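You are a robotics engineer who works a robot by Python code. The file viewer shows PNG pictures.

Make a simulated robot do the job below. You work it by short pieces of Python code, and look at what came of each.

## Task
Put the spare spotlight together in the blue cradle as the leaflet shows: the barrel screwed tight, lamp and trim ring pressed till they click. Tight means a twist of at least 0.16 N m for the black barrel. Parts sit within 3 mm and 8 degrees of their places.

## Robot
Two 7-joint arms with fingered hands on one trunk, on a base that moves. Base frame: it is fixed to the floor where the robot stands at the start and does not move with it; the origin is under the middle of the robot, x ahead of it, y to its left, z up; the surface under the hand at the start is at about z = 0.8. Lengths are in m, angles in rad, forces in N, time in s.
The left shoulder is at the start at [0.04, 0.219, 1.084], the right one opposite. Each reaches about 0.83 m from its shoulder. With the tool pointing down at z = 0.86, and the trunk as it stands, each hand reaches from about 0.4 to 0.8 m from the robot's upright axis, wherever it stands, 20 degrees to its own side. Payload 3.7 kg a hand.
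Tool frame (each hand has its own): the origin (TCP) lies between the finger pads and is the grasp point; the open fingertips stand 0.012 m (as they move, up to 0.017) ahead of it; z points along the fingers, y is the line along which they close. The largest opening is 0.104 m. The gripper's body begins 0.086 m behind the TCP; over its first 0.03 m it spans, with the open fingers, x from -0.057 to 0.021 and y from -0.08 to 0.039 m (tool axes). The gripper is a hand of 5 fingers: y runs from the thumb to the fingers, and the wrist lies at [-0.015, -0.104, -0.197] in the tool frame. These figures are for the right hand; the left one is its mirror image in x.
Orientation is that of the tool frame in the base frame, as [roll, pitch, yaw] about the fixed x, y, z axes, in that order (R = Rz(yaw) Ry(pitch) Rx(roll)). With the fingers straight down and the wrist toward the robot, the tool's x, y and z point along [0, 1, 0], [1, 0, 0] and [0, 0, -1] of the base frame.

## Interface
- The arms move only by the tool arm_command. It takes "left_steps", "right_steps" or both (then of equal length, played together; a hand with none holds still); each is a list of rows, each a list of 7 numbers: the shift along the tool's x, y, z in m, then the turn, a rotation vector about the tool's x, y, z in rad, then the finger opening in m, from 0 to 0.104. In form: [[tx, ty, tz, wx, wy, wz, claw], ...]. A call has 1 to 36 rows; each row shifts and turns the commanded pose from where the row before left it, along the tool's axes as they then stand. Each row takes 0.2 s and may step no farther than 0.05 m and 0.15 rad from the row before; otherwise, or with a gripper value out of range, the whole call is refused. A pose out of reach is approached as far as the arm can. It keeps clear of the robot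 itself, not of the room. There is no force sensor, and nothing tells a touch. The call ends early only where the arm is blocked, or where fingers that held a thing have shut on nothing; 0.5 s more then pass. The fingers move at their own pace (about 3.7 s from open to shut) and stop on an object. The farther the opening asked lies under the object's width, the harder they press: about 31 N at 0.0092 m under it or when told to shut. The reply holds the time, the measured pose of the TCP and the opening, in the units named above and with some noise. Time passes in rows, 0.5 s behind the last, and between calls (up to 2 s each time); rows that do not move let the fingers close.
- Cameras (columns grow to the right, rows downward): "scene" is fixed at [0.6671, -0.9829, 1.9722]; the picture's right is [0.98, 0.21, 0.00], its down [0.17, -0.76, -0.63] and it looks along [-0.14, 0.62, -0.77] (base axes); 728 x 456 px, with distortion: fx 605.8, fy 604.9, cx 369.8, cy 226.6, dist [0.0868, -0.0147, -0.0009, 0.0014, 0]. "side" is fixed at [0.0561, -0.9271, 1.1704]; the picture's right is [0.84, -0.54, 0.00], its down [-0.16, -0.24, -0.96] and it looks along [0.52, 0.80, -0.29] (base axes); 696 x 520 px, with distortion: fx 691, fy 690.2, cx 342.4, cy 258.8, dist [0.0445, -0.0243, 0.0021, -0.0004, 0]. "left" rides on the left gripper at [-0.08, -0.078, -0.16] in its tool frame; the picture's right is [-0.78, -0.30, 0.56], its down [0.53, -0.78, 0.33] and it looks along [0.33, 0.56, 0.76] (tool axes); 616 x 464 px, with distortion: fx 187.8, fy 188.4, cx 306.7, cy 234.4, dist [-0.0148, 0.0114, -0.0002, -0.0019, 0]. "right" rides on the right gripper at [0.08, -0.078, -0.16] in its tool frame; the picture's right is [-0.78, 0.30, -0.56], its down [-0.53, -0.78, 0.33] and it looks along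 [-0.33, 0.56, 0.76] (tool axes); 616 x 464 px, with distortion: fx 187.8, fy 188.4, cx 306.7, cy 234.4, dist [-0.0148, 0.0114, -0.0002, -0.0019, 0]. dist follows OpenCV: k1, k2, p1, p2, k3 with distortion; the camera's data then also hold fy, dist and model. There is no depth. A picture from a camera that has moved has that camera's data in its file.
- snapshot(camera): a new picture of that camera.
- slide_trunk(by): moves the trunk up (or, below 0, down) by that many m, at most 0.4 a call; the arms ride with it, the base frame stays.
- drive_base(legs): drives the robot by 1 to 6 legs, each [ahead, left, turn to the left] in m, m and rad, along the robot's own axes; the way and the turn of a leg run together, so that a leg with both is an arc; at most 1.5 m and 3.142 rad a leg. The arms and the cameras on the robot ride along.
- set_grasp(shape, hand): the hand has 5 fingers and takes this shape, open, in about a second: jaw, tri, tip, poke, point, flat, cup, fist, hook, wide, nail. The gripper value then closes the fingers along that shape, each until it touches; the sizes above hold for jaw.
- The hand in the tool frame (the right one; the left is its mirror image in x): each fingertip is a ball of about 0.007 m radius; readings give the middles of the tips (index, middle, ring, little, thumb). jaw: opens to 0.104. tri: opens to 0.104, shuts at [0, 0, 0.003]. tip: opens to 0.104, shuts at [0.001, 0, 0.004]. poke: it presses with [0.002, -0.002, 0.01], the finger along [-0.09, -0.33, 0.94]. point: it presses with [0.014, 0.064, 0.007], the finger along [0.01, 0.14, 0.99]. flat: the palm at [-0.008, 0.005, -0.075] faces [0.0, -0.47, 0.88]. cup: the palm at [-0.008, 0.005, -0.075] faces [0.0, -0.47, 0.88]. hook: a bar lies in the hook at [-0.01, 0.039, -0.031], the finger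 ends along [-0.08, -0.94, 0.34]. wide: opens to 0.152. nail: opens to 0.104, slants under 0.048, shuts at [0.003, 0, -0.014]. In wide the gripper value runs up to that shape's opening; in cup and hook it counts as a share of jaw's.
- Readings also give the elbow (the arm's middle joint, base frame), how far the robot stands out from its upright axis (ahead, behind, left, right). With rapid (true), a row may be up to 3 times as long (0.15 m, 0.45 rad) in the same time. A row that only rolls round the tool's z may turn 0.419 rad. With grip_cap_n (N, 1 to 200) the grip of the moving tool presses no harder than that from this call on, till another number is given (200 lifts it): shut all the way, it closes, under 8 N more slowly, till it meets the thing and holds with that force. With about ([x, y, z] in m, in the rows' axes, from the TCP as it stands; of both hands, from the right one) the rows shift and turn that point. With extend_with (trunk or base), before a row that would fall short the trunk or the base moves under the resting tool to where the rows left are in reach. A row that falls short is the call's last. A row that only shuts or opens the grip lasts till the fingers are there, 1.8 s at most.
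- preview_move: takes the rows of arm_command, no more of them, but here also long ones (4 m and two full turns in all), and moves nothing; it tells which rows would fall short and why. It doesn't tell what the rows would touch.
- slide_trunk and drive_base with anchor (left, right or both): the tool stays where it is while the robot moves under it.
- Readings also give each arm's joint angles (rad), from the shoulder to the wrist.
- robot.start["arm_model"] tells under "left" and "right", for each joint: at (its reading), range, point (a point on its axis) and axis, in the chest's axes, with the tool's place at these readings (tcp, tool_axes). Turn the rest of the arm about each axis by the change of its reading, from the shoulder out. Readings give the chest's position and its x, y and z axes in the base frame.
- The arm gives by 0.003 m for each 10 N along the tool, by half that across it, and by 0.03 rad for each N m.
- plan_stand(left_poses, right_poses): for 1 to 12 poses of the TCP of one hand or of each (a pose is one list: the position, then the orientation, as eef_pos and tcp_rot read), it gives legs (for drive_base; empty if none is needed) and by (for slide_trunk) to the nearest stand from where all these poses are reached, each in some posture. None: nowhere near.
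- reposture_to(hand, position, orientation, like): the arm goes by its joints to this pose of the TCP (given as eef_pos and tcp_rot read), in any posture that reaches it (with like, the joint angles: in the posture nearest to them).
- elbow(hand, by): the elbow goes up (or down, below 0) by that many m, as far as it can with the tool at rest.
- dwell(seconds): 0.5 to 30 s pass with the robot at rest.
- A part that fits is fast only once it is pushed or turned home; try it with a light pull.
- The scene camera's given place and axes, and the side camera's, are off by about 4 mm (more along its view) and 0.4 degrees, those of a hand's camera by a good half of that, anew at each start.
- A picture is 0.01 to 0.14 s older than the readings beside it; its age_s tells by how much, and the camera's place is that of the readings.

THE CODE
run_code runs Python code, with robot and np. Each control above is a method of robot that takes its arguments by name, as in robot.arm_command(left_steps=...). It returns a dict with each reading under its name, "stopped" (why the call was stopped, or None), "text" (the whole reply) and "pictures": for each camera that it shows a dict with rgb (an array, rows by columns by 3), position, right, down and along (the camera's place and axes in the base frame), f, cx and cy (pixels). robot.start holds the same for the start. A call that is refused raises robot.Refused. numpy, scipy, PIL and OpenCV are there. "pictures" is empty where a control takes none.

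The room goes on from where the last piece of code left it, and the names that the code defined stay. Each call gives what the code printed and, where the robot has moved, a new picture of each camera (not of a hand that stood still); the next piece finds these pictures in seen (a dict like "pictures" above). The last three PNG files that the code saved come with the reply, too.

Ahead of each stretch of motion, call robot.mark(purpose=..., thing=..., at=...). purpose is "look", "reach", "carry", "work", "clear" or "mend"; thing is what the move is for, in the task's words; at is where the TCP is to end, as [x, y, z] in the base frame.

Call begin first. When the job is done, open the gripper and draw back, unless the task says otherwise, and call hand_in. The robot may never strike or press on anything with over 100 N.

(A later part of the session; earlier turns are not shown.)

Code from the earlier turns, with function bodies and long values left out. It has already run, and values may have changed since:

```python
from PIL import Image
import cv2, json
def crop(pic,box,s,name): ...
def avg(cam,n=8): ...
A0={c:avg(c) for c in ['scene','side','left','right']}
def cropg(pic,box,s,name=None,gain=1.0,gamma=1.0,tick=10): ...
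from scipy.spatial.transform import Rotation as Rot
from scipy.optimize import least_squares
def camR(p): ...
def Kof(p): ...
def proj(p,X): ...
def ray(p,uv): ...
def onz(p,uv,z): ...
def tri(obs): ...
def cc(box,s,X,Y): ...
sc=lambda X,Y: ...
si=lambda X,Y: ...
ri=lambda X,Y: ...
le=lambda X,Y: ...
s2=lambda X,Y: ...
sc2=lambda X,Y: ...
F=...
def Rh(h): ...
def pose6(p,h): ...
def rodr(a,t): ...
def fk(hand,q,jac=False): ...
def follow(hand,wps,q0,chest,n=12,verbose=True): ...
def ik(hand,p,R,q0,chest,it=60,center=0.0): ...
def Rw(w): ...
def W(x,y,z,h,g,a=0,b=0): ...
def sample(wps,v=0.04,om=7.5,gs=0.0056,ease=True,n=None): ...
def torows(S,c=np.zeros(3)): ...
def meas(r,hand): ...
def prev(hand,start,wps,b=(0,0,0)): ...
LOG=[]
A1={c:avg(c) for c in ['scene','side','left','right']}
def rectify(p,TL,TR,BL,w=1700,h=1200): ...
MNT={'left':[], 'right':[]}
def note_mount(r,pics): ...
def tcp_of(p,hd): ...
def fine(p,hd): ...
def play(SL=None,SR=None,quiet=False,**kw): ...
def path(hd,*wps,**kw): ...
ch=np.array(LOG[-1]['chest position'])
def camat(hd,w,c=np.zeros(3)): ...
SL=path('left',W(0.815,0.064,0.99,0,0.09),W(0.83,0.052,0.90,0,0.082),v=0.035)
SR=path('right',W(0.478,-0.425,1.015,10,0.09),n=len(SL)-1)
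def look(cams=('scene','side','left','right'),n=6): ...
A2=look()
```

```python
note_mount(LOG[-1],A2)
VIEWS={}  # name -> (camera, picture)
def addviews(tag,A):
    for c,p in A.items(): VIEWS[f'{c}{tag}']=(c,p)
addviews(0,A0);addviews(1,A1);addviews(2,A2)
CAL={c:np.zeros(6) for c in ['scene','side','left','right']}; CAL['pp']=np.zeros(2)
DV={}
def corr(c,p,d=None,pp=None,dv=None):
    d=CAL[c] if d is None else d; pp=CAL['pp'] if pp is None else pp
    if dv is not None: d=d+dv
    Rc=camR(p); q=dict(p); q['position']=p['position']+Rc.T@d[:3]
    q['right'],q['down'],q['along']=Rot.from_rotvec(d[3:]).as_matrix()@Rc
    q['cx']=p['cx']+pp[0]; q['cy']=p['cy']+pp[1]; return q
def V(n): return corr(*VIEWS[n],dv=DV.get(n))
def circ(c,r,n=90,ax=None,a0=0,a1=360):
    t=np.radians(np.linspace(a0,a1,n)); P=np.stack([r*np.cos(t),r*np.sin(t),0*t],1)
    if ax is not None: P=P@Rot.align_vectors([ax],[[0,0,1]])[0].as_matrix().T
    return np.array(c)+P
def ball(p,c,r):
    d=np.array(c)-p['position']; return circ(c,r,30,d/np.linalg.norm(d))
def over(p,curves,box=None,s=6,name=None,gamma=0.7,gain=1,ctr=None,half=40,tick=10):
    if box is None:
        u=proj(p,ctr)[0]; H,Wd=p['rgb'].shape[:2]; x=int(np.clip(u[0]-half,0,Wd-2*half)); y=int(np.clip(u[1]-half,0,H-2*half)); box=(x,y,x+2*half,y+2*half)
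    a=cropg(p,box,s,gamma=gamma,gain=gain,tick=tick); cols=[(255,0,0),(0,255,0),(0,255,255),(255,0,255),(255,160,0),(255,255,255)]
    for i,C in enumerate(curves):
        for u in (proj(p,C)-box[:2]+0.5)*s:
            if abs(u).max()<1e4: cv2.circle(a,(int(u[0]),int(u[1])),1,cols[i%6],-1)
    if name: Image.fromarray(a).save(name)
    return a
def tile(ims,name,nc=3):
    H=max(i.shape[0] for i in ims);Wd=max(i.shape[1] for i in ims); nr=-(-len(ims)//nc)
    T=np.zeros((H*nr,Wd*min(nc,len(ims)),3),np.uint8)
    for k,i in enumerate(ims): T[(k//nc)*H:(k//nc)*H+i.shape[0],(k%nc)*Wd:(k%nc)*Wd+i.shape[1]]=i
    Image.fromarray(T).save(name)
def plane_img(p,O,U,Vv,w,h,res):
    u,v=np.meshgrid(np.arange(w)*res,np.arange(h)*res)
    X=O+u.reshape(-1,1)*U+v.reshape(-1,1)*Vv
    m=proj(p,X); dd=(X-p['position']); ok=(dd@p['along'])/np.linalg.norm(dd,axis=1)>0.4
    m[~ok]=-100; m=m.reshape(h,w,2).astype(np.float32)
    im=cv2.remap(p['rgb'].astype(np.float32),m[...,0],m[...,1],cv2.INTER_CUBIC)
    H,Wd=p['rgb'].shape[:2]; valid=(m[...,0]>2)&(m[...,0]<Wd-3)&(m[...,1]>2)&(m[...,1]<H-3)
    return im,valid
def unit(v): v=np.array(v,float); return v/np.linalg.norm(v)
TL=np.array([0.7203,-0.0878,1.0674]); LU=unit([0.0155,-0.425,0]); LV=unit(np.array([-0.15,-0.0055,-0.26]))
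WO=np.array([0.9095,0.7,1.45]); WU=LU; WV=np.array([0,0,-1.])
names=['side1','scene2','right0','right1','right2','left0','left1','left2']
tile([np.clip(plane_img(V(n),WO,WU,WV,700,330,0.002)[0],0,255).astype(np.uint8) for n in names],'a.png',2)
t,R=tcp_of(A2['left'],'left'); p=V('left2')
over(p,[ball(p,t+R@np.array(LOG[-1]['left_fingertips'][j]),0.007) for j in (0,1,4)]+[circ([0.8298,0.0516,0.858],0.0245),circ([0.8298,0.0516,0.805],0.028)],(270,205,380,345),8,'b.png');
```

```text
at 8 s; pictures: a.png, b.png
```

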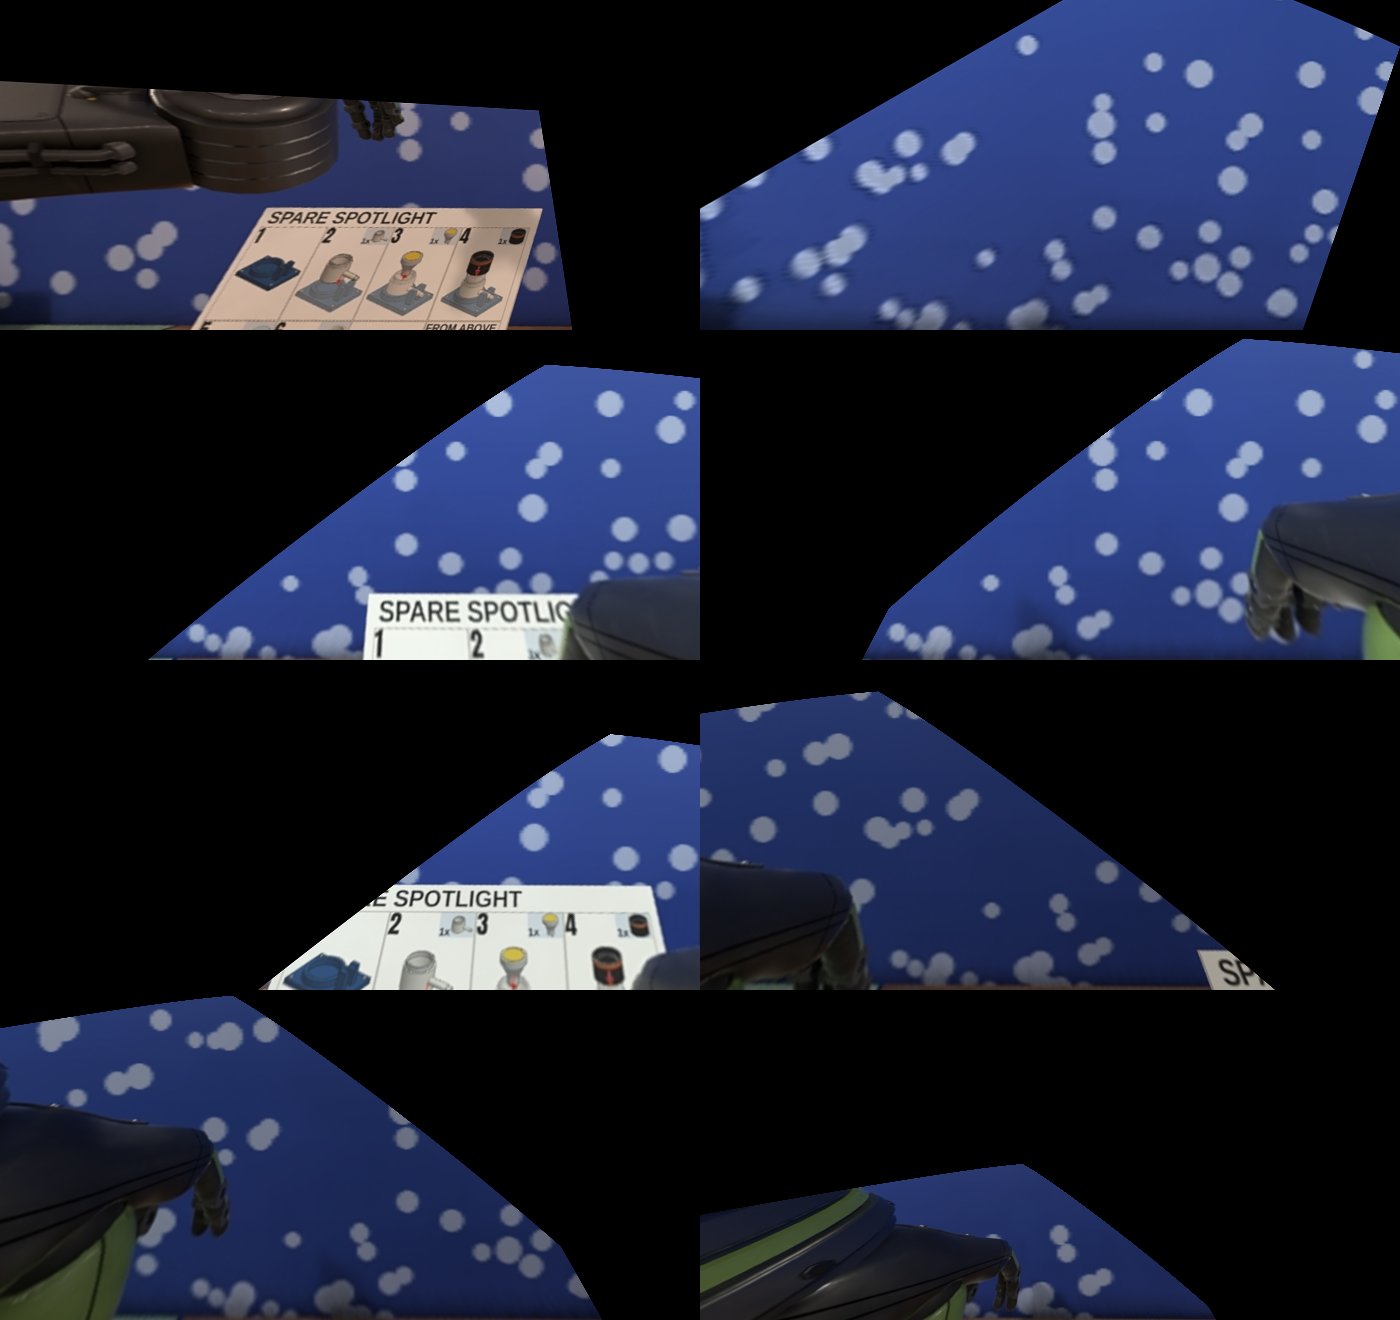

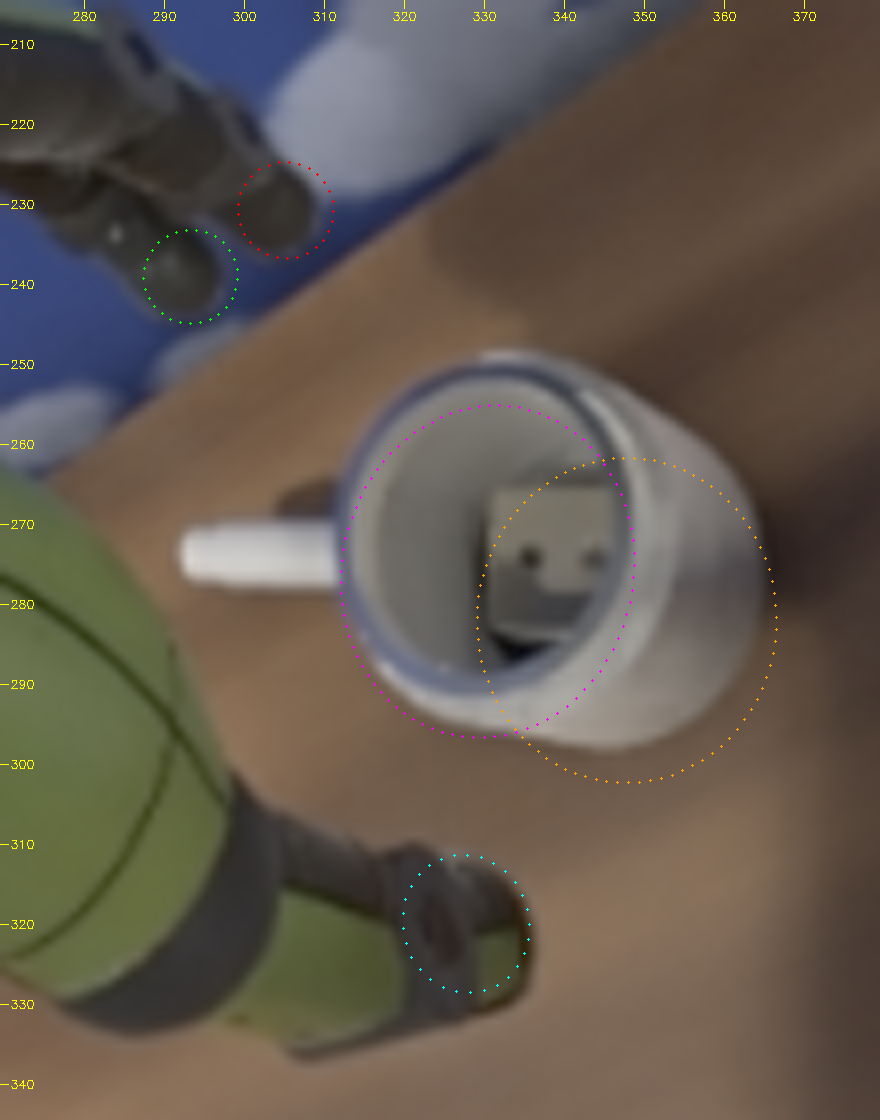

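```python
from scipy import ndimage as ndi
from scipy.sparse import lil_matrix
PTS={}  # id -> X
OBS={}  # (view,id) -> uv
WAREA={}
def wall_obs(n):
    p=V(n); res=0.002; O=WO-0.5*WU+np.array([0,0,0.1])
    im,valid=plane_img(p,O,WU,WV,1100,375,res)
    im=cv2.GaussianBlur(im,(0,0),0.7)
    rb=im[...,0]/(im[...,2]+1); wall=(rb<0.58)&(im[...,2]>im[...,1]*1.45)&(im[...,2]>45)&valid
    lab,k=ndi.label(~wall); cnt=0
    for i,sl in enumerate(ndi.find_objects(lab)):
        y0,y1,x0,x1=sl[0].start-5,sl[0].stop+5,sl[1].start-5,sl[1].stop+5
        if y0<0 or x0<0 or y1>375 or x1>1100 or y1-y0>90 or x1-x0>90: continue
        m=lab[y0:y1,x0:x1]==i+1
        if m.sum()<150: continue
        g=im[y0:y1,x0:x1,1]; d2=ndi.binary_dilation(m,iterations=2); d4=ndi.binary_dilation(m,iterations=4)
        if wall[y0:y1,x0:x1][d4&~m].mean()<0.99: continue
        er=ndi.binary_erosion(m,iterations=4)
        if er.sum()<10: continue
        lo=np.median(g[d4&~d2]); hi=np.median(g[er])
        if hi<lo*1.6 or g[er].std()>0.12*hi: continue
        wt=np.clip(((g-lo)/(hi-lo)-0.25)*2,0,1)*d2; cy,cx=ndi.center_of_mass(wt); ar=wt.sum()
        X=O+(cx+x0)*res*WU+(cy+y0)*res*WV; best=None
        for j in WAREA:
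            if np.linalg.norm(proj(p,PTS[j])-proj(p,X))<9 and np.linalg.norm(PTS[j]-X)<0.025 and abs(WAREA[j]/ar-1)<0.15: best=j
        if best is None: best=f'w{len(WAREA)}'; WAREA[best]=ar; PTS[best]=X
        OBS[(n,best)]=proj(p,X)[0]; cnt+=1
    return cnt
LRES=0.0007
_pref=V('side1'); LREF,_=plane_img(_pref,TL,LU,LV,610,430,LRES); LREFg=np.log(LREF.mean(2).clip(1)+25)
cs=cv2.goodFeaturesToTrack(cv2.GaussianBlur(LREFg,(0,0),3),60,0.02,40,blockSize=15)[:,0].astype(int)
HP=22
cs=[c for c in cs if HP+12<c[0]<610-HP-6 and HP<c[1]<430-HP-6]
for i,c in enumerate(cs):
    X=TL+c[0]*LRES*LU+c[1]*LRES*LV; PTS[f'l{i}']=X; OBS[('side1',f'l{i}')]=proj(_pref,X)[0]
def leaf_obs(n,SRCH=16):
    p=V(n); cnt=0
    if (p['position']-TL)@np.cross(LV,LU)<0: return 0
    for i,c in enumerate(cs):
        X=PTS[f'l{i}']; m=HP+SRCH
        im,valid=plane_img(p,X-m*LRES*(LU+LV),LU,LV,2*m+1,2*m+1,LRES)
        if not valid.all(): continue
        g=cv2.GaussianBlur(im.mean(2),(0,0),1.5); T=cv2.GaussianBlur(LREF.mean(2),(0,0),2)[c[1]-HP:c[1]+HP+1,c[0]-HP:c[0]+HP+1]
        M=cv2.matchTemplate(g,T,cv2.TM_CCOEFF_NORMED); y,x=np.unravel_index(M.argmax(),M.shape)
        if M.max()<0.93 or min(x,y)<1 or max(x,y)>2*SRCH-1: continue
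        gx=(M[y,x+1]-M[y,x-1])/2;gy=(M[y+1,x]-M[y-1,x])/2;hxy=(M[y+1,x+1]+M[y-1,x-1]-M[y+1,x-1]-M[y-1,x+1])/4
        dx,dy=-np.linalg.solve([[M[y,x+1]+M[y,x-1]-2*M[y,x],hxy],[hxy,M[y+1,x]+M[y-1,x]-2*M[y,x]]],[gx,gy])
        OBS[(n,f'l{i}')]=proj(p,X+LRES*((x+dx-SRCH)*LU+(y+dy-SRCH)*LV))[0]; cnt+=1
    return cnt
for n in ['right0','right1','right2','left0','left1','left2','side1','side0','scene2']:
    print(n,wall_obs(n),leaf_obs(n) if not n.startswith('side') else '')
for k in ['sA','sB','sC','sD','lamp','ring','hous']:
    PTS[k]=tri([(A0[c],uv) for c,uv in F[k].items()])[0]
    for c,uv in F[k].items(): OBS[(c+'0',k)]=np.array(uv)
r1=lambda X,Y:np.array(cc((20,120),5,X,Y))
for k,uv in dict(sA=r1(119,1206),sB=r1(356,957),sC=r1(686,1052),sD=r1(534,1276)).items(): OBS[('right1',k)]=uv
OBS[('left2','hous')]=np.array(cc((250,180),6,483,546))
CAMS=['scene','side','left','right']
def bundle(sv=(0.0003,0.0005),verbose=True,extra=None):
    cntp={}
    for (n,j) in OBS: cntp.setdefault(j,set()).add(n if VIEWS[n][0] in('left','right') else VIEWS[n][0])
    ids=[j for j in PTS if len(cntp.get(j,()))>=2]; ix={j:i for i,j in enumerate(ids)}
    vs=sorted({n for n,j in OBS if j in ix}); hv=[n for n in vs if VIEWS[n][0] in('left','right')]
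    per={n:([ix[j] for (m,j) in OBS if m==n and j in ix],np.array([OBS[(m,j)] for (m,j) in OBS if m==n and j in ix]),np.array([0.25 if (j[0] in 'wl' and j[1].isdigit()) else 0.5 for (m,j) in OBS if m==n and j in ix])) for n in vs}
    n0=26+6*len(hv)
    wi=[ix[j] for j in ids if j[0]=='w']; li=[ix[j] for j in ids if j[0]=='l' and j[1].isdigit()]
    x0=np.r_[np.concatenate([CAL[c] for c in CAMS]),CAL['pp'],np.concatenate([DV.get(n,np.zeros(6)) for n in hv]),np.concatenate([PTS[j] for j in ids])]
    def f(x,ret=False):
        X=x[n0:].reshape(-1,3); out=[]; rr={}
        for n in vs:
            c,p=VIEWS[n]; k=CAMS.index(c); dv=x[26+6*hv.index(n):32+6*hv.index(n)] if n in hv else None
            e=proj(corr(c,p,x[6*k:6*k+6],x[24:26],dv),X[per[n][0]])-per[n][1]; rr[n]=e
            z=(e/per[n][2][:,None]).ravel(); out.append(np.sign(z)*np.sqrt(4*np.log1p(z*z/4)))
        if ret: return rr
        for k,c in enumerate(CAMS): out.append(x[6*k:6*k+6]/(np.r_[0.003,0.003,0.005,[0.005]*3] if k<2 else np.r_[0.0017,0.0017,0.0025,[0.003]*3]))
        out.append(x[24:26]/0.4); out.append((x[26:n0].reshape(-1,6)/np.r_[[sv[0]]*3,[sv[1]]*3]).ravel())
        Q=X[wi]; Am=np.c_[Q[:,1],np.ones(len(Q))]; out.append((Q[:,0]-Am@np.linalg.lstsq(Am,Q[:,0],rcond=None)[0])/0.0003)
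        Q=X[li]; Am=np.c_[Q[:,1:],np.ones(len(Q))]; out.append((Q[:,0]-Am@np.linalg.lstsq(Am,Q[:,0],rcond=None)[0])/0.0002)
        if extra: out.append(extra(x))
        return np.concatenate(out)
    s=least_squares(f,x0,x_scale=np.r_[np.full(24,0.003),0.3,0.3,np.full(len(x0)-26,0.002)],max_nfev=25); x=s.x
    sd=np.sqrt(np.diag(np.linalg.inv(s.jac.T@s.jac)))
    for k,c in enumerate(CAMS): CAL[c]=x[6*k:6*k+6]
    CAL['pp']=x[24:26]
    for i,n in enumerate(hv): DV[n]=x[26+6*i:32+6*i]
    for j in ids: PTS[j]=x[n0:].reshape(-1,3)[ix[j]]
    if verbose:
        for k,c in enumerate(CAMS): print(c,(CAL[c]*1000).round(1),'+-',(sd[6*k:6*k+6]*1000).round(1))
        print('pp',CAL['pp'],'cost',s.cost,len(s.fun)-len(x))
        for n,e in f(x,True).items(): print(n,len(e),'rms %.2f'%np.sqrt((e**2).mean()),(DV[n]*1000).round(1) if n in DV else '')
import time; t0=time.time(); bundle(); print(time.time()-t0)
for k in ['sA','sB','sC','sD','lamp','ring','hous']: print(k,PTS[k])
```

```text
right0 19 23
right1 20 30
right2 5 37
left0 12 2
left1 13 1
left2 2 0
side1 5 
side0 2 
scene2 28 34
scene [ 0.9 -3.9  1.2  3.6 -3.5  0.5] +- [1.5 1.8 1.8 1.3 1.1 1.2]
side [-3.2 -0.3  2.5 -1.1 -0.2 -0.1] +- [1.6 1.7 1.7 1.5 1.5 1.4]
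left [-0.4 -0.4  0.7  2.9  1.2 -0.7] +- [1.2 1.2 1.5 1.3 1.4 1.2]
right [ 0.7 -0.3  3.7 -4.3 -1.9  0.6] +- [1.2 1.1 1.3 1.1 1.3 1.1]
pp [-0.3493 -0.2018] cost 32.90082731815517 385
left0 12 rms 0.11 [ 0.2 -0.  -0.2 -0.  -0.5  0.2]
left1 11 rms 0.06 [-0.3  0.   0.3  0.1  0.6 -0.1]
left2 3 rms 0.17 [ 0.  -0.  -0.1 -0.  -0.  -0. ]
right0 45 rms 0.10 [ 0.4  0.1 -0.3  0.2 -0.6 -0.9]
right1 51 rms 0.08 [ 0.1 -0.3  0.3 -0.3  0.3 -0.2]
right2 42 rms 0.07 [-0.4  0.1  0.  -0.   0.2  1.2]
scene0 6 rms 0.14 
scene2 51 rms 0.04 
side0 6 rms 0.17 
side1 46 rms 0.04 
2.9619903564453125
sA [ 0.4547 -0.0893  0.8125]
sB [ 0.5285 -0.087   0.813 ]
sC [ 0.5323 -0.1958  0.813 ]
sD [ 0.4585 -0.1985  0.8123]
lamp [0.4465 0.1759 0.8698]
ring [0.6626 0.0511 0.818 ]
hous [0.836  0.0513 0.8538]
at 8 s; pictures: none, as the robot has not moved
```

```python
def facing(p,c): d=p['position']-np.array(c); return np.degrees(np.arctan2(d[1],d[0]))
def tiltR(a,b): return Rot.from_rotvec([-b,a,0]).as_matrix()   # axis leans by a toward +x, b toward +y
def arc(p,c,dz,r,a0=-180,a1=180,T=np.eye(3),n=None):
    f=facing(p,c); n=n or max(4,int(abs(a1-a0)/6)); t=np.radians(np.linspace(f+a0,f+a1,n))
    return np.array(c)+np.stack([r*np.cos(t),r*np.sin(t),0*t+dz],1)@T.T
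def sil(p,c,z0,z1,r,sg,T=np.eye(3),n=8):
    d=T.T@(p['position']-np.array(c)); t=np.arctan2(d[1],d[0])+sg*np.arccos(r/np.hypot(d[0],d[1])); z=np.linspace(z0,z1,n)
    return np.array(c)+np.stack([0*z+r*np.cos(t),0*z+r*np.sin(t),z],1)@T.T
def edges(p,C,w,pol=0):
    u=proj(p,C); t=np.gradient(u,axis=0); nn=np.stack([t[:,1],-t[:,0]],1); nn/=np.linalg.norm(nn,axis=1)[:,None]+1e-12; nn=-nn # outward for ccw arcs seen from above
    s=np.arange(-w-0.5,w+0.51,0.1); g=(u[:,None,:]+s[None,:,None]*nn[:,None,:])
    if '_sp' not in p: p['_sp']=[ndi.spline_filter(ndi.gaussian_filter(p['rgb'][...,k].astype(float),0.4)) for k in range(3)]
    I=np.stack([ndi.map_coordinates(p['_sp'][k],[g[...,1],g[...,0]],prefilter=False,mode='nearest') for k in range(3)],-1)
    D=I[:,10:]-I[:,:-10]; G=np.linalg.norm(D,axis=2) if pol==0 else pol*D.sum(2)/1.73; k=G.argmax(1); st=G.max(1)
    H,Wd=p['rgb'].shape[:2]
    ok=(k>0)&(k<G.shape[1]-1)&(st>5)&(u[:,0]>3)&(u[:,0]<Wd-4)&(u[:,1]>3)&(u[:,1]<H-4)
    return u+s[5:-5][k][:,None]*nn,nn,ok*np.minimum(1,st/25)
def fitm(model,x0,ps,free=None,ws=(3,2,1.2,1.0),prior=None):
    x=np.array(x0,float); free=list(range(len(x))) if free is None else list(free)
    sp=lambda C:(C if isinstance(C,tuple) else (C,0))
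    for w in ws:
        E=[[edges(p,sp(C)[0],w,sp(C)[1]) for C in model(x,p)] for p in ps]
        def f(y):
            z=x.copy(); z[free]=y; out=[((proj(p,sp(C)[0])-e[0])*e[1]).sum(1)*e[2] for p,Ep in zip(ps,E) for C,e in zip(model(z,p),Ep)]
            if prior is not None: out.append(prior(z))
            return np.concatenate(out)
        s=least_squares(f,x[free],loss='cauchy',f_scale=0.25,x_scale=0.001); x[free]=s.x
    sd=0.3*np.sqrt(np.diag(np.linalg.pinv(s.jac.T@s.jac))); print('fit',x,'sd(mm)',(sd*1000).round(2),'med',np.median(np.abs(s.fun[s.fun!=0])).round(2))
    return x
def show(model,x,ps,name,half=35,s=7,nc=3,gamma=0.7,ctr=None):
    tile([over(p,[C[0] if isinstance(C,tuple) else C for C in model(x,p)],ctr=x[:3] if ctr is None else ctr,half=half,s=s,gamma=gamma) for p in ps],name,nc)
def m_cradle(x,p): return [(arc(p,x[:3],0,x[3]),1),(arc(p,x[:3],0,x[4],-70,70),-1),(arc(p,x[:3],-x[5],x[3],130,230),-1)]
ps=[V(n) for n in ['right0','right1','right2','scene2','side1']]
xc=fitm(m_cradle,[0.493,-0.128,0.823,0.03,0.038,0.011],ps); show(m_cradle,xc,ps,'a.png',half=45,s=6)
def m_hous(x,p): return [(arc(p,x[:3],0,x[3]),-1),arc(p,x[:3],0,x[4],-80,80),(arc(p,x[:3],-x[6],x[5],-75,75),-1),sil(p,x[:3],-x[6],-0.015,x[5],1),sil(p,x[:3],-x[6],-0.015,x[5],-1)]
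ps=[V(n) for n in ['right0','right1','left0','left1','left2','scene1']]
xh=fitm(m_hous,[0.836,0.0513,0.8538,0.0215,0.0245,0.028,0.05],ps,ws=(1.5,1.2,1)); show(m_hous,xh,ps,'b.png',half=38)
```

```text
fit [ 0.4937 -0.1307  0.824   0.03    0.038   0.0118] sd(mm) [0.05 0.07 0.1  0.04 0.08 0.19] med 0.1
fit [0.8379 0.0521 0.853  0.0229 0.026  0.0297 0.0484] sd(mm) [0.1  0.08 0.21 0.08 0.1  0.08 0.3 ] med 0.11
at 8 s; pictures: a.png, b.png
```

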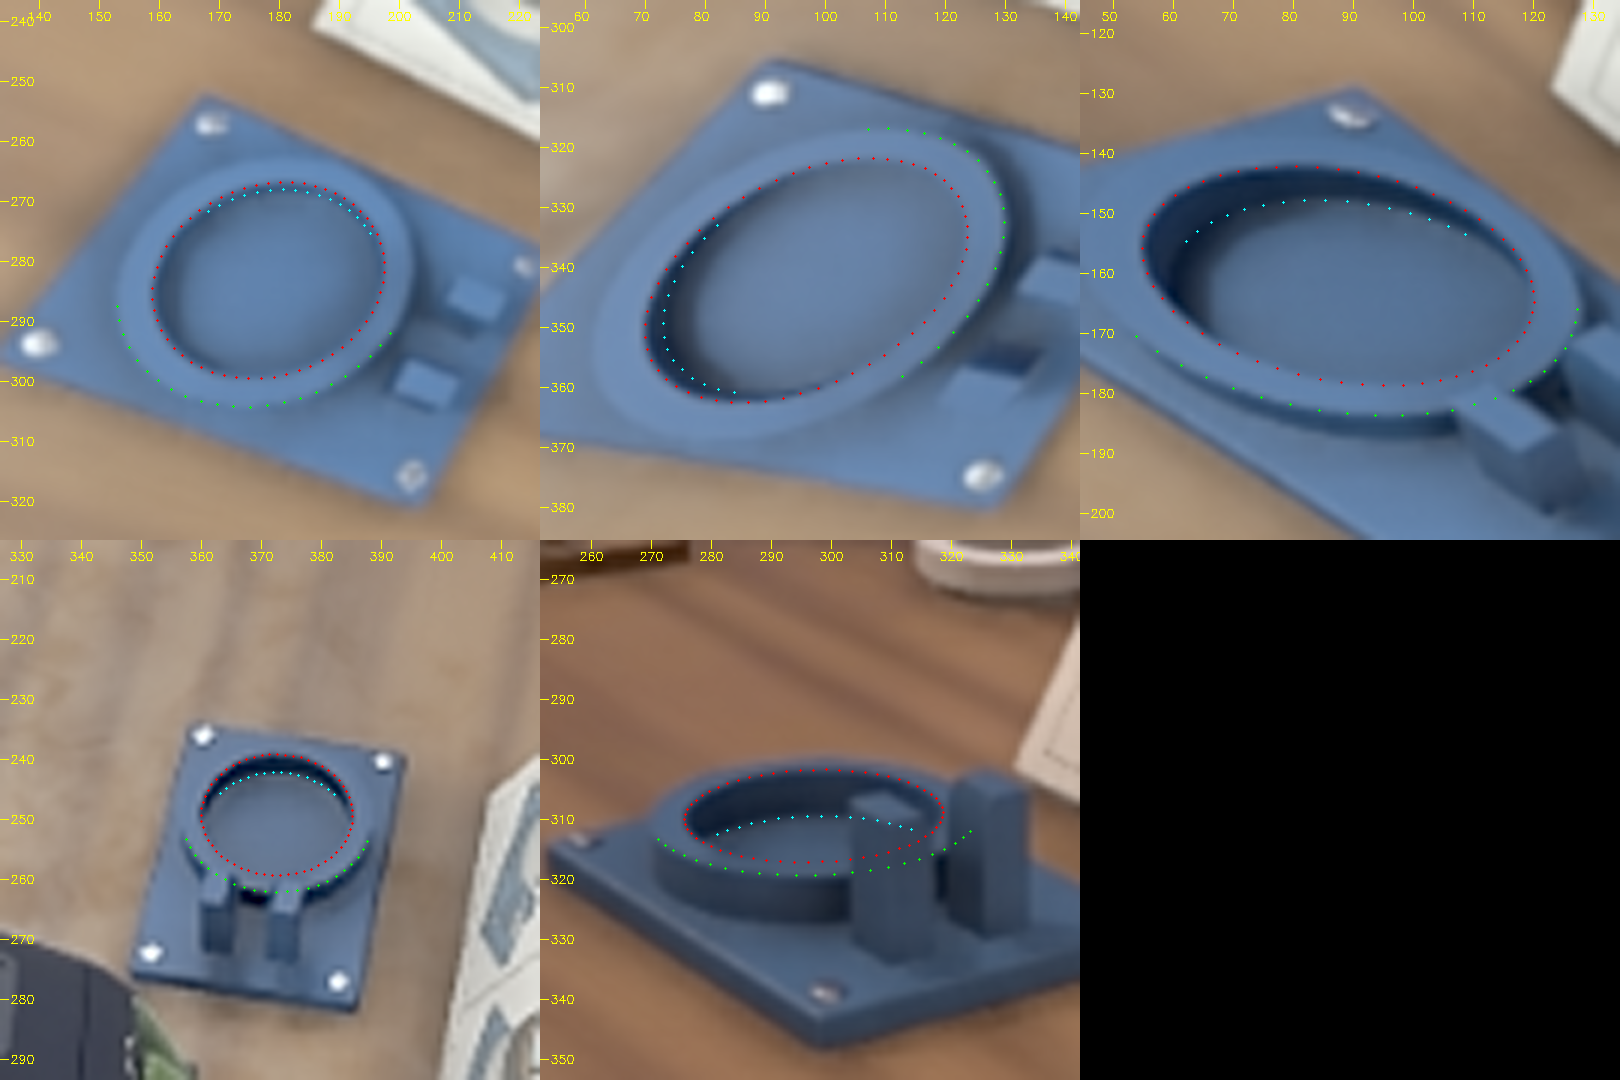

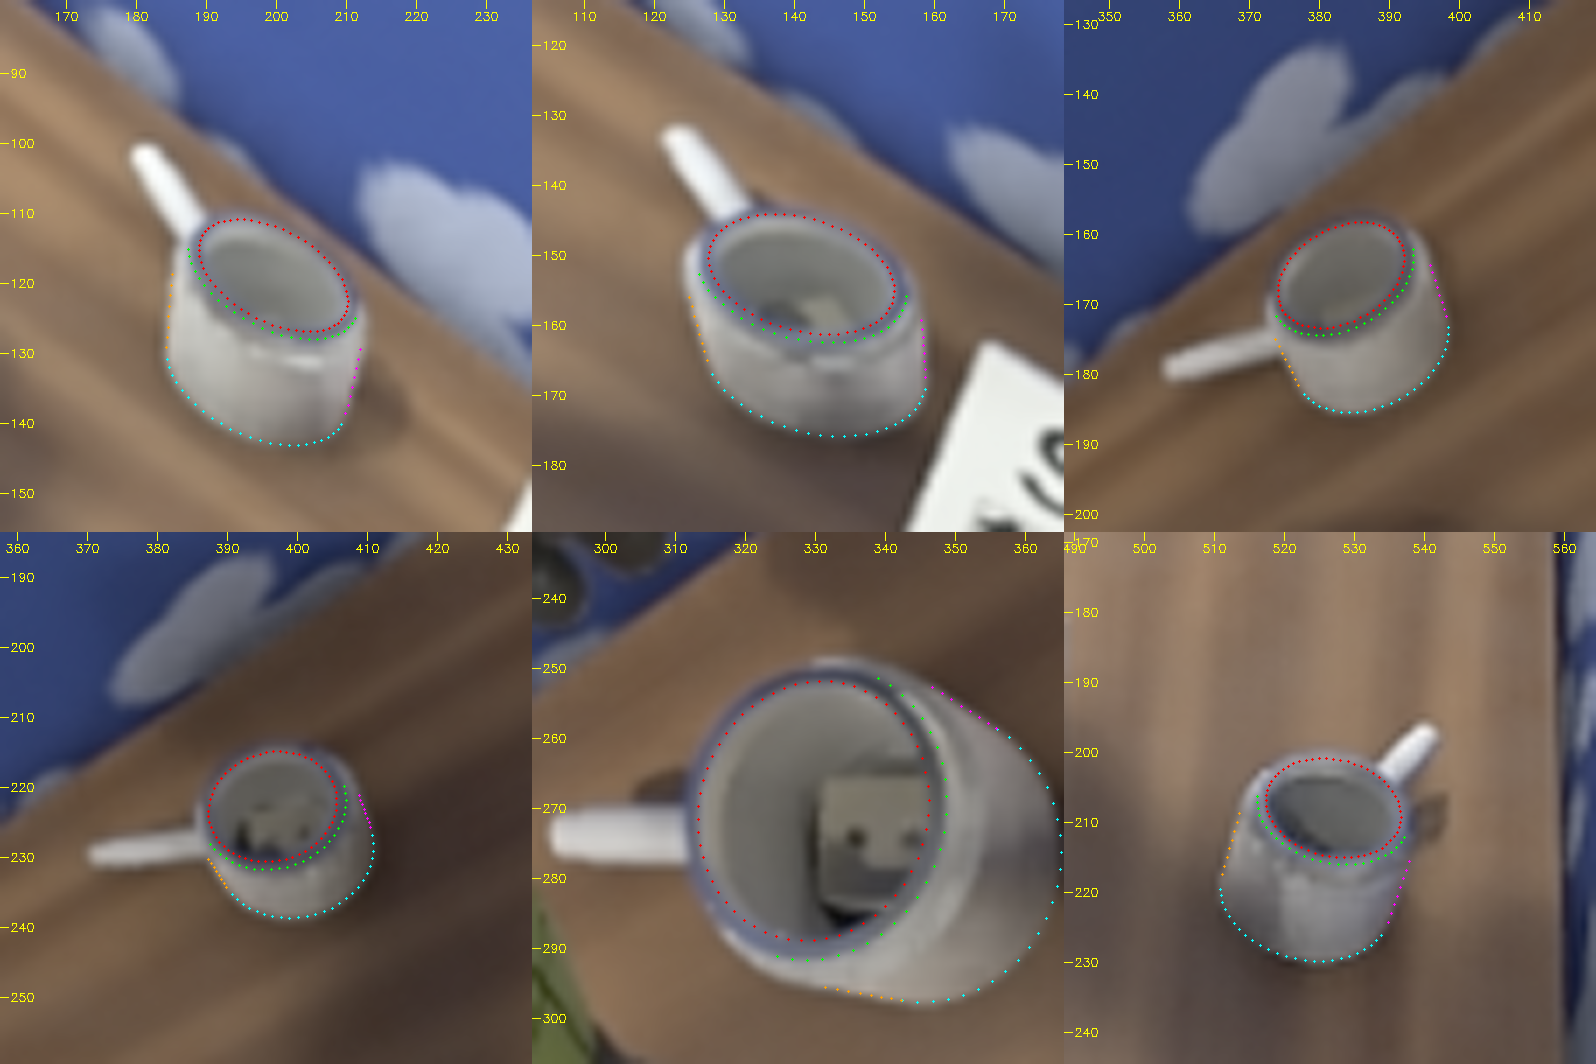

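```python
def rodsil(p,A,B,r,sg,n=8):
    A=np.array(A);B=np.array(B); nn=unit(np.cross(B-A,A-p['position'])); return A+np.linspace(0,1,n)[:,None]*(B-A)+sg*r*nn
def m_stem(x,p,c=None):
    c=xh[:3] if c is None else c; d=np.array([np.cos(x[0]),np.sin(x[0]),0]); o=c+[0,0,-x[1]]
    return [rodsil(p,o+0.05*d,o+0.068*d,x[2],s) for s in (1,-1)]
xs=fitm(m_stem,[np.radians(61),0.026,0.006],ps,ws=(2,1.5,1)); print(np.degrees(xs[0]))
h1=cc((270,205),8,530,558);h2=cc((270,205),8,595,560)
for z in (0.82,0.825,0.83): a,b=onz(V('left2'),h1,z),onz(V('left2'),h2,z); print(z,(a+b)/2,np.linalg.norm(a-b),np.degrees(np.arctan2(*(a-b)[1::-1])))
d=(PTS['sC']+PTS['sD']-PTS['sA']-PTS['sB']); print('cradle dir',np.degrees(np.arctan2(d[1],d[0])))
pa=tri([(V('right0'),ri(1025,1055)),(V('side1'),si(1018,560))]);pb=tri([(V('right0'),ri(1066,982)),(V('side1'),si(1122,535))]); print(pa,pb)
d=(pa[0]+pb[0])/2-xc[:3]; print(np.degrees(np.arctan2(d[1],d[0])),np.linalg.norm(d[:2]))
def m_lamp(x,p): return [arc(p,x[:3],0,x[3]),arc(p,x[:3],0,x[4],100,260)]
psl=[V(n) for n in ['left0','left1','scene2','side2']]
xl=fitm(m_lamp,[0.4465,0.1759,0.8698,0.0195,0.0235],psl,ws=(1.5,1))
def m_lens(x,p): return [arc(p,x[:3],0,x[3],90,270),arc(p,x[:3],-x[4],x[3],-90,90)]
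psn=[V(n) for n in ['left0','left1','scene2','side2']]
xn=fitm(m_lens,[0.5465,0.1625,0.826,0.0235,0.003],psn,ws=(1.5,1))
def m_ring(x,p): return [(arc(p,x[:3],0,x[3]),1),(arc(p,x[:3],0,x[4],90,270),-1),(arc(p,x[:3],-x[5],x[4],-70,70),-1)]
psr=[V(n) for n in ['left0','left1','left2','side2','right0','right1','right2']]
xr=fitm(m_ring,[0.6626,0.0511,0.818,0.021,0.03,0.006],psr,ws=(2,1.5,1))
tile([over(p,[C[0] if isinstance(C,tuple) else C for C in m(x,p)],ctr=x[:3],half=28,s=7) for m,x,pp in [(m_lamp,xl,psl),(m_lens,xn,psn)] for p in pp],'a.png',4)
show(m_ring,xr,psr[1:],'b.png',half=45,s=5)
```

```text
fit [1.102  0.0263 0.0054] sd(mm) [2.87 0.46 0.1 ] med 0.11
63.1388322413405
0.82 [0.8379 0.0526 0.82  ] 0.012150761800083197 60.913611378227685
0.825 [0.8361 0.0509 0.825 ] 0.011898004823163149 60.91361137822737
0.83 [0.8343 0.0492 0.83  ] 0.011645247846243009 60.91361137822742
cradle dir -88.01774829636813
(array([ 0.4815, -0.1848,  0.8459]), array([[ 0.0843, -0.0581],
       [-0.1199,  0.0193]])) (array([ 0.5097, -0.1833,  0.8457]), array([[-0.1318,  0.0865],
       [ 0.194 , -0.0419]]))
-87.969139910227 0.05341883980389773
fit [0.4469 0.1766 0.8694 0.0198 0.024 ] sd(mm) [0.08 0.1  0.13 0.07 0.12] med 0.19
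fit [0.547  0.163  0.826  0.0253 0.0014] sd(mm) [0.1  0.12 0.19 0.09 0.28] med 0.16
fit [0.6642 0.0511 0.8178 0.0214 0.0299 0.0096] sd(mm) [0.05 0.05 0.07 0.04 0.06 0.17] med 0.11
at 8 s; pictures: a.png, b.png
```

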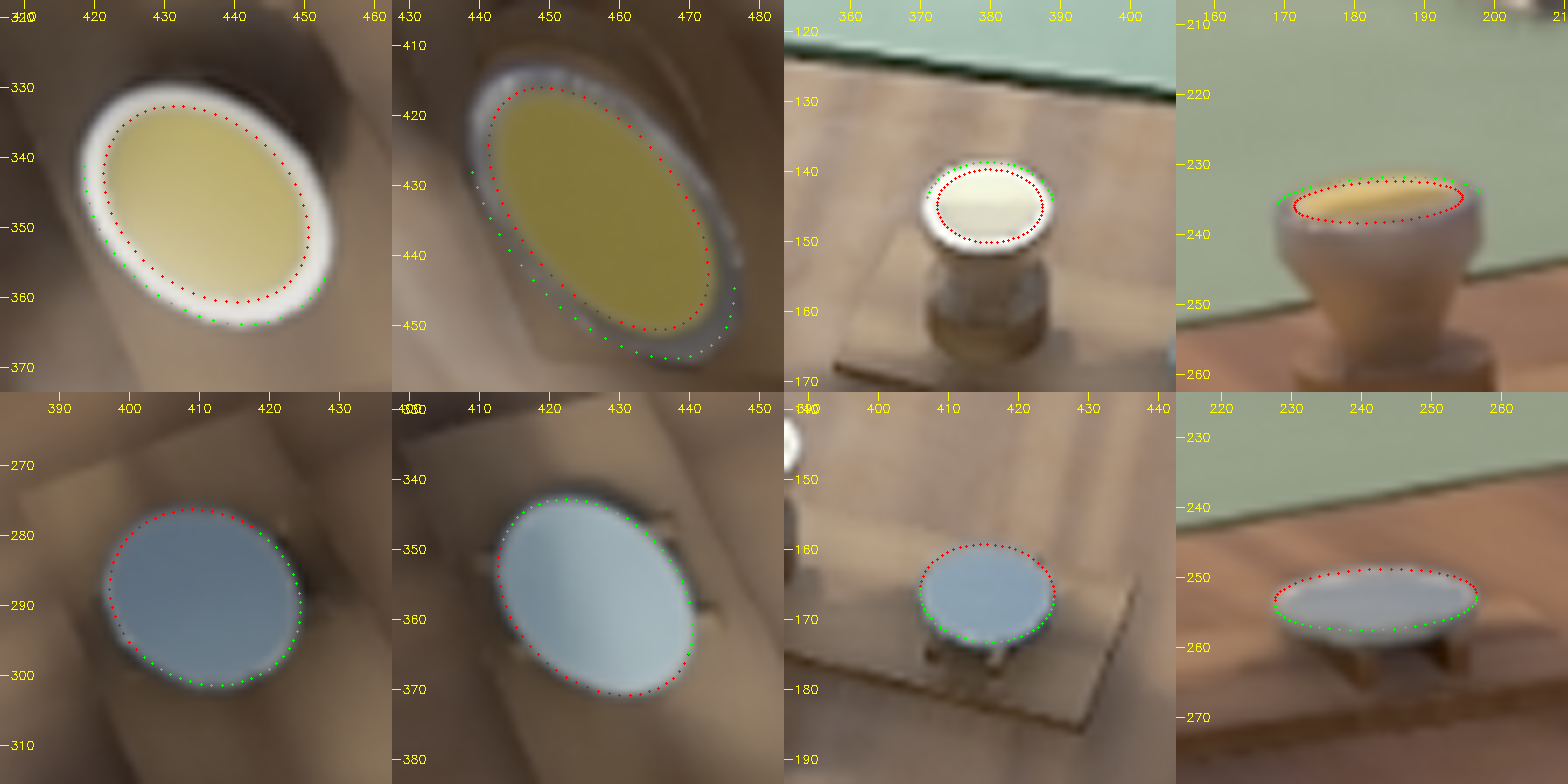

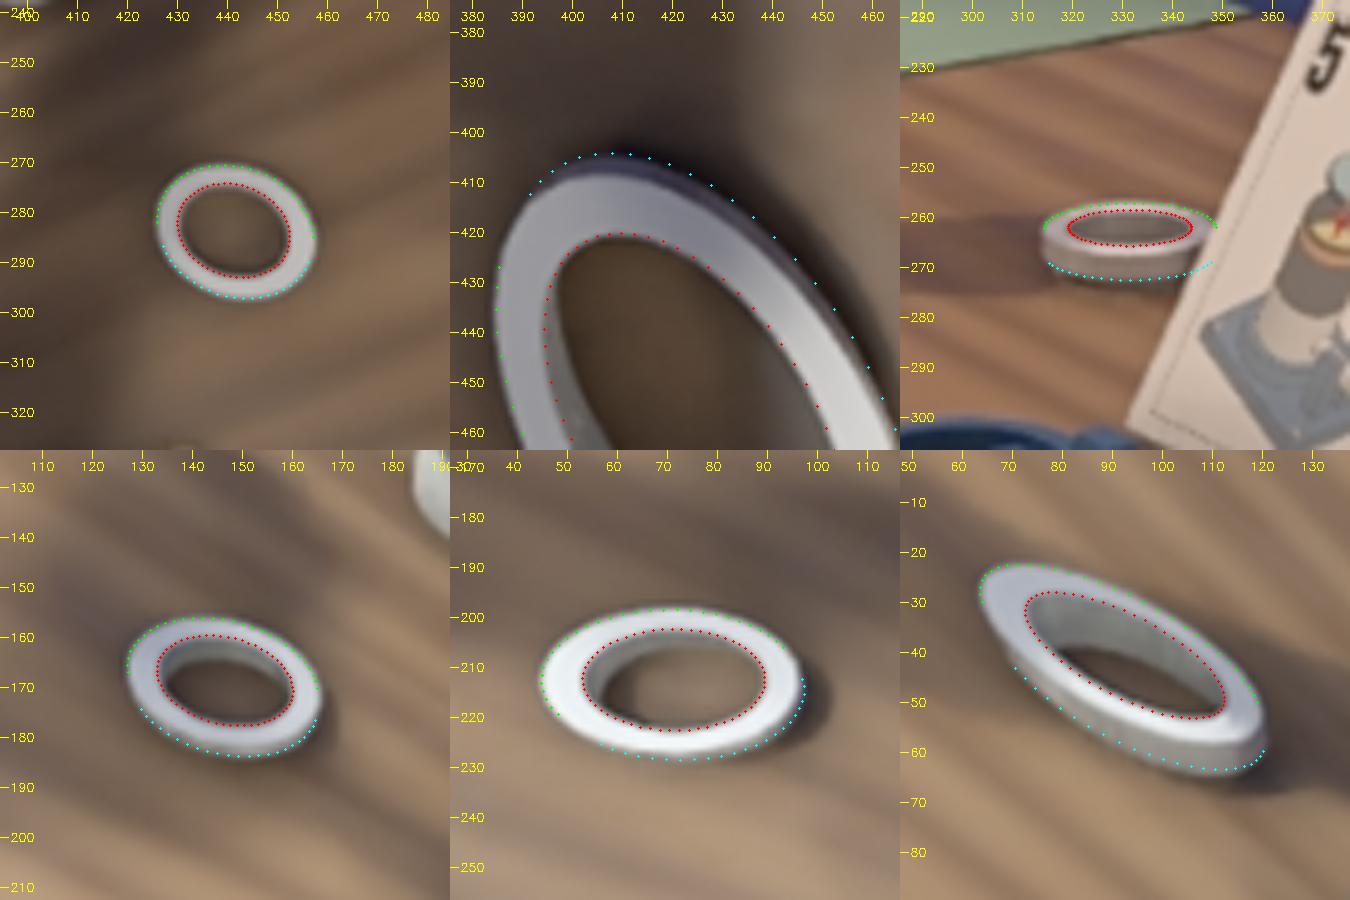

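```python
robot.mark(purpose='reach',thing='spotlight housing',at=[0.838,0.052,0.834])
SL=path('left',W(0.8395,0.051,0.868,0,0.076),W(0.8398,0.051,0.834,0,0.070),v=0.016)
print(robot.preview_move(left_steps=torows(SL))['text'].split('\n')[0])
def grip(S,g,hold=1):
    w=S[-1].copy(); w[6]=g; return np.vstack([S]+[w]*(1+hold))
NV=[2]
def after(cams=('scene','side','left','right'),n=6):
    A=look(cams,n); NV[0]+=1; addviews(NV[0],A); note_mount(LOG[-1],A)
    for hd in ('left','right'):
        if hd in A: print('view',NV[0],hd,'fine',fine(A[hd],hd))
    return A
r=play(grip(SL,0.046,2),grip_cap_n=20)
A=after()
cropg(A['left'],(250,190,390,340),7,'a.png',gamma=0.7);
```

```text
every row is in reach
left t 11.6 cmd [0.8398 0.051  0.834  0.     0.     0.     0.046 ] 
   meas [ 0.8394  0.0502  0.8331 -0.1601  0.1485  0.1146  0.0497] 
   fine None
   tips [[-0.0103, 0.0332, 0.0045], [0.009, 0.0332, 0.005], [0.0002, -0.0344, 0.0039]] q [1.196, 0.094, -1.054, 0.63, 0.648, -0.958, 0.56] elb [0.4655, 0.1801, 1.0554]
["left joints allow a turn about the tool's z of: [0.524, -0.524]"]
view 3 left fine [ 0.8384  0.0516  0.8337 -0.1944  0.1735  0.0455]
view 3 right fine [ 0.4766 -0.4256  1.0155  9.6848  0.1807  0.094 ]
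at 12 s; pictures: scene, left, side, a.png
```

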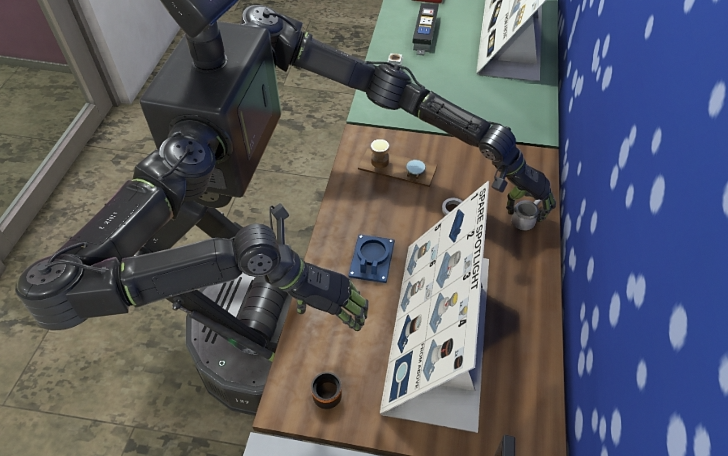

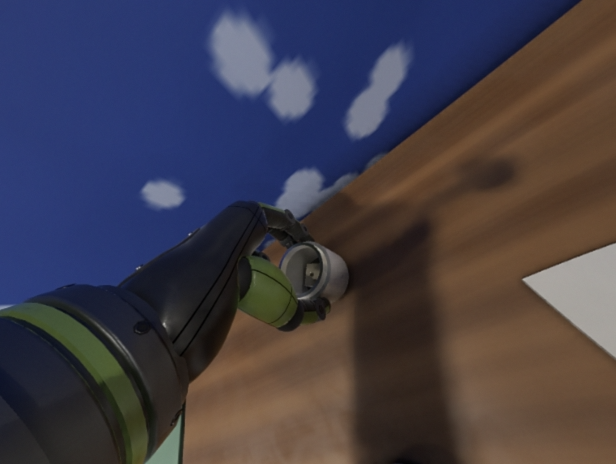

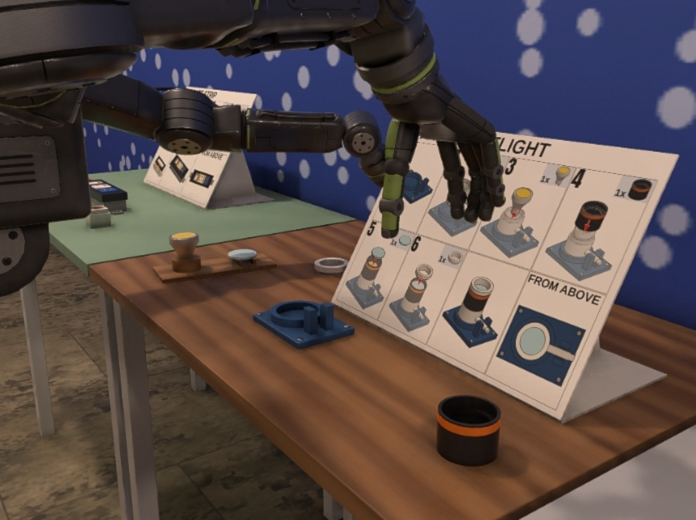

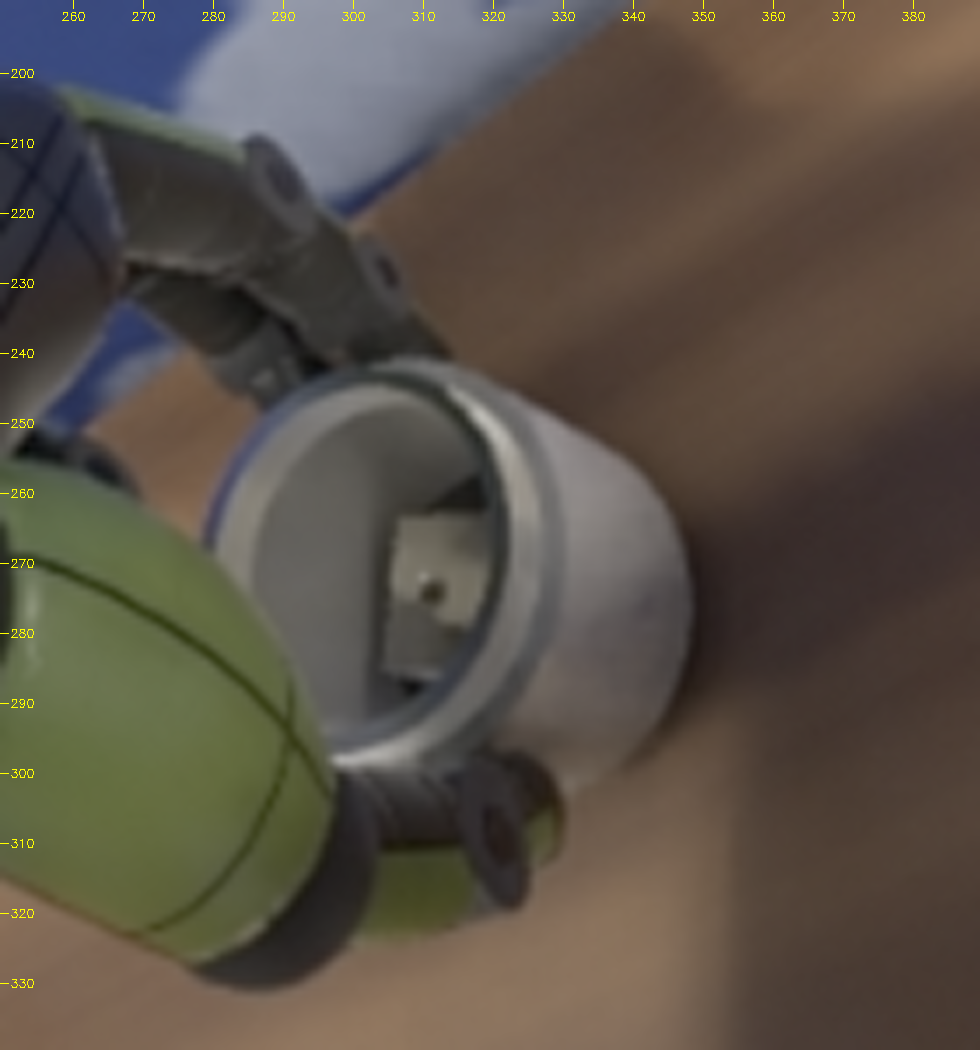

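```python
def m_hh(x,p):
    T=tiltR(x[3],x[4]); c=x[:3]
    return [(arc(p,c,0,x[5],-60,170,T),-1),(arc(p,c,0,x[6],-60,70,T),1),(arc(p,c,-x[8],x[7],-45,75,T),-1),sil(p,c,-x[8],-0.012,x[7],1,T)]
p=V('left3'); xhh=fitm(m_hh,np.r_[xh[:3],0,0,xh[3:]],[p],free=[0,1,3,4,5,6,7],ws=(2,1.5,1)); show(m_hh,xhh,[p],'a.png',half=55,s=7)
robot.mark(purpose='carry',thing='spotlight housing',at=[0.4937,-0.1307,0.842])
SL=path('left',W(0.835,0.052,0.875,0,0.046),W(0.76,0.06,0.915,-25,0.046),W(0.59,0.04,0.925,-90,0.046),W(0.502,-0.10,0.915,-144,0.046),W(0.4945,-0.131,0.872,-151,0.046),v=[0.016,0.03,0.035,0.035,0.016])
print(len(SL),robot.preview_move(left_steps=torows(SL)[:36])['text'].split('\n')[0])
def leafdist(X):
    X=np.atleast_2d(X)-TL; u=np.clip(X@LU,0,0.425); v=np.clip(X@LV,0,0.30); return np.linalg.norm(X-u[:,None]*LU-v[:,None]*LV,axis=1)
def clear(hd,S):
    sx=-1 if hd=='left' else 1
    hp=np.array([[0,0.06,0],[0,0.06,-0.06],[-0.045*sx,0.03,-0.07],[0.08*sx,-0.078,-0.16],[-0.015*sx,-0.104,-0.197],[-0.015*sx,-0.05,-0.13]]); rad=np.array([0.012,0.02,0.02,0.025,0.06,0.045])
    print('leaflet clearance',np.min([leafdist(w[:3]+hp@Rw(w).T)-rad for w in S],0))
clear('left',SL)
if abs(xhh[3])<0.06 and abs(xhh[4])<0.06:
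    r=play(SL); A=after()
```

```text
fit [ 0.8368  0.0531  0.853  -0.0008 -0.0003  0.0231  0.0258  0.0296  0.0484] sd(mm) [0.11 0.13 4.7  6.61 0.12 0.16 0.24] med 0.09
32 every row is in reach
leaflet clearance [0.0667 0.0642 0.0764 0.0468 0.0514 0.0746]
left t 18.2 cmd [   0.4945   -0.131     0.872  -151.        0.        0.        0.046 ] 
   meas [   0.4937   -0.1314    0.8713 -150.8481   -0.3204    0.        0.0501] 
   fine None
   tips [[-0.0089, 0.0315, 0.0041], [0.0089, 0.0319, 0.0046], [0.0002, -0.0344, 0.0039]] q [1.108, 0.045, -1.201, 1.304, 1.679, -1.672, -1.415] elb [0.4522, 0.1625, 1.0276]
["left joints allow a turn about the tool's z of: [1.745, -2.618]"]
view 4 left fine [   0.4945   -0.1318    0.872  -150.9038   -0.3107    0.0071]
view 4 right fine [ 0.4763 -0.4257  1.0156  9.7014  0.1934  0.08  ]
at 18 s; pictures: scene, left, side, a.png
```

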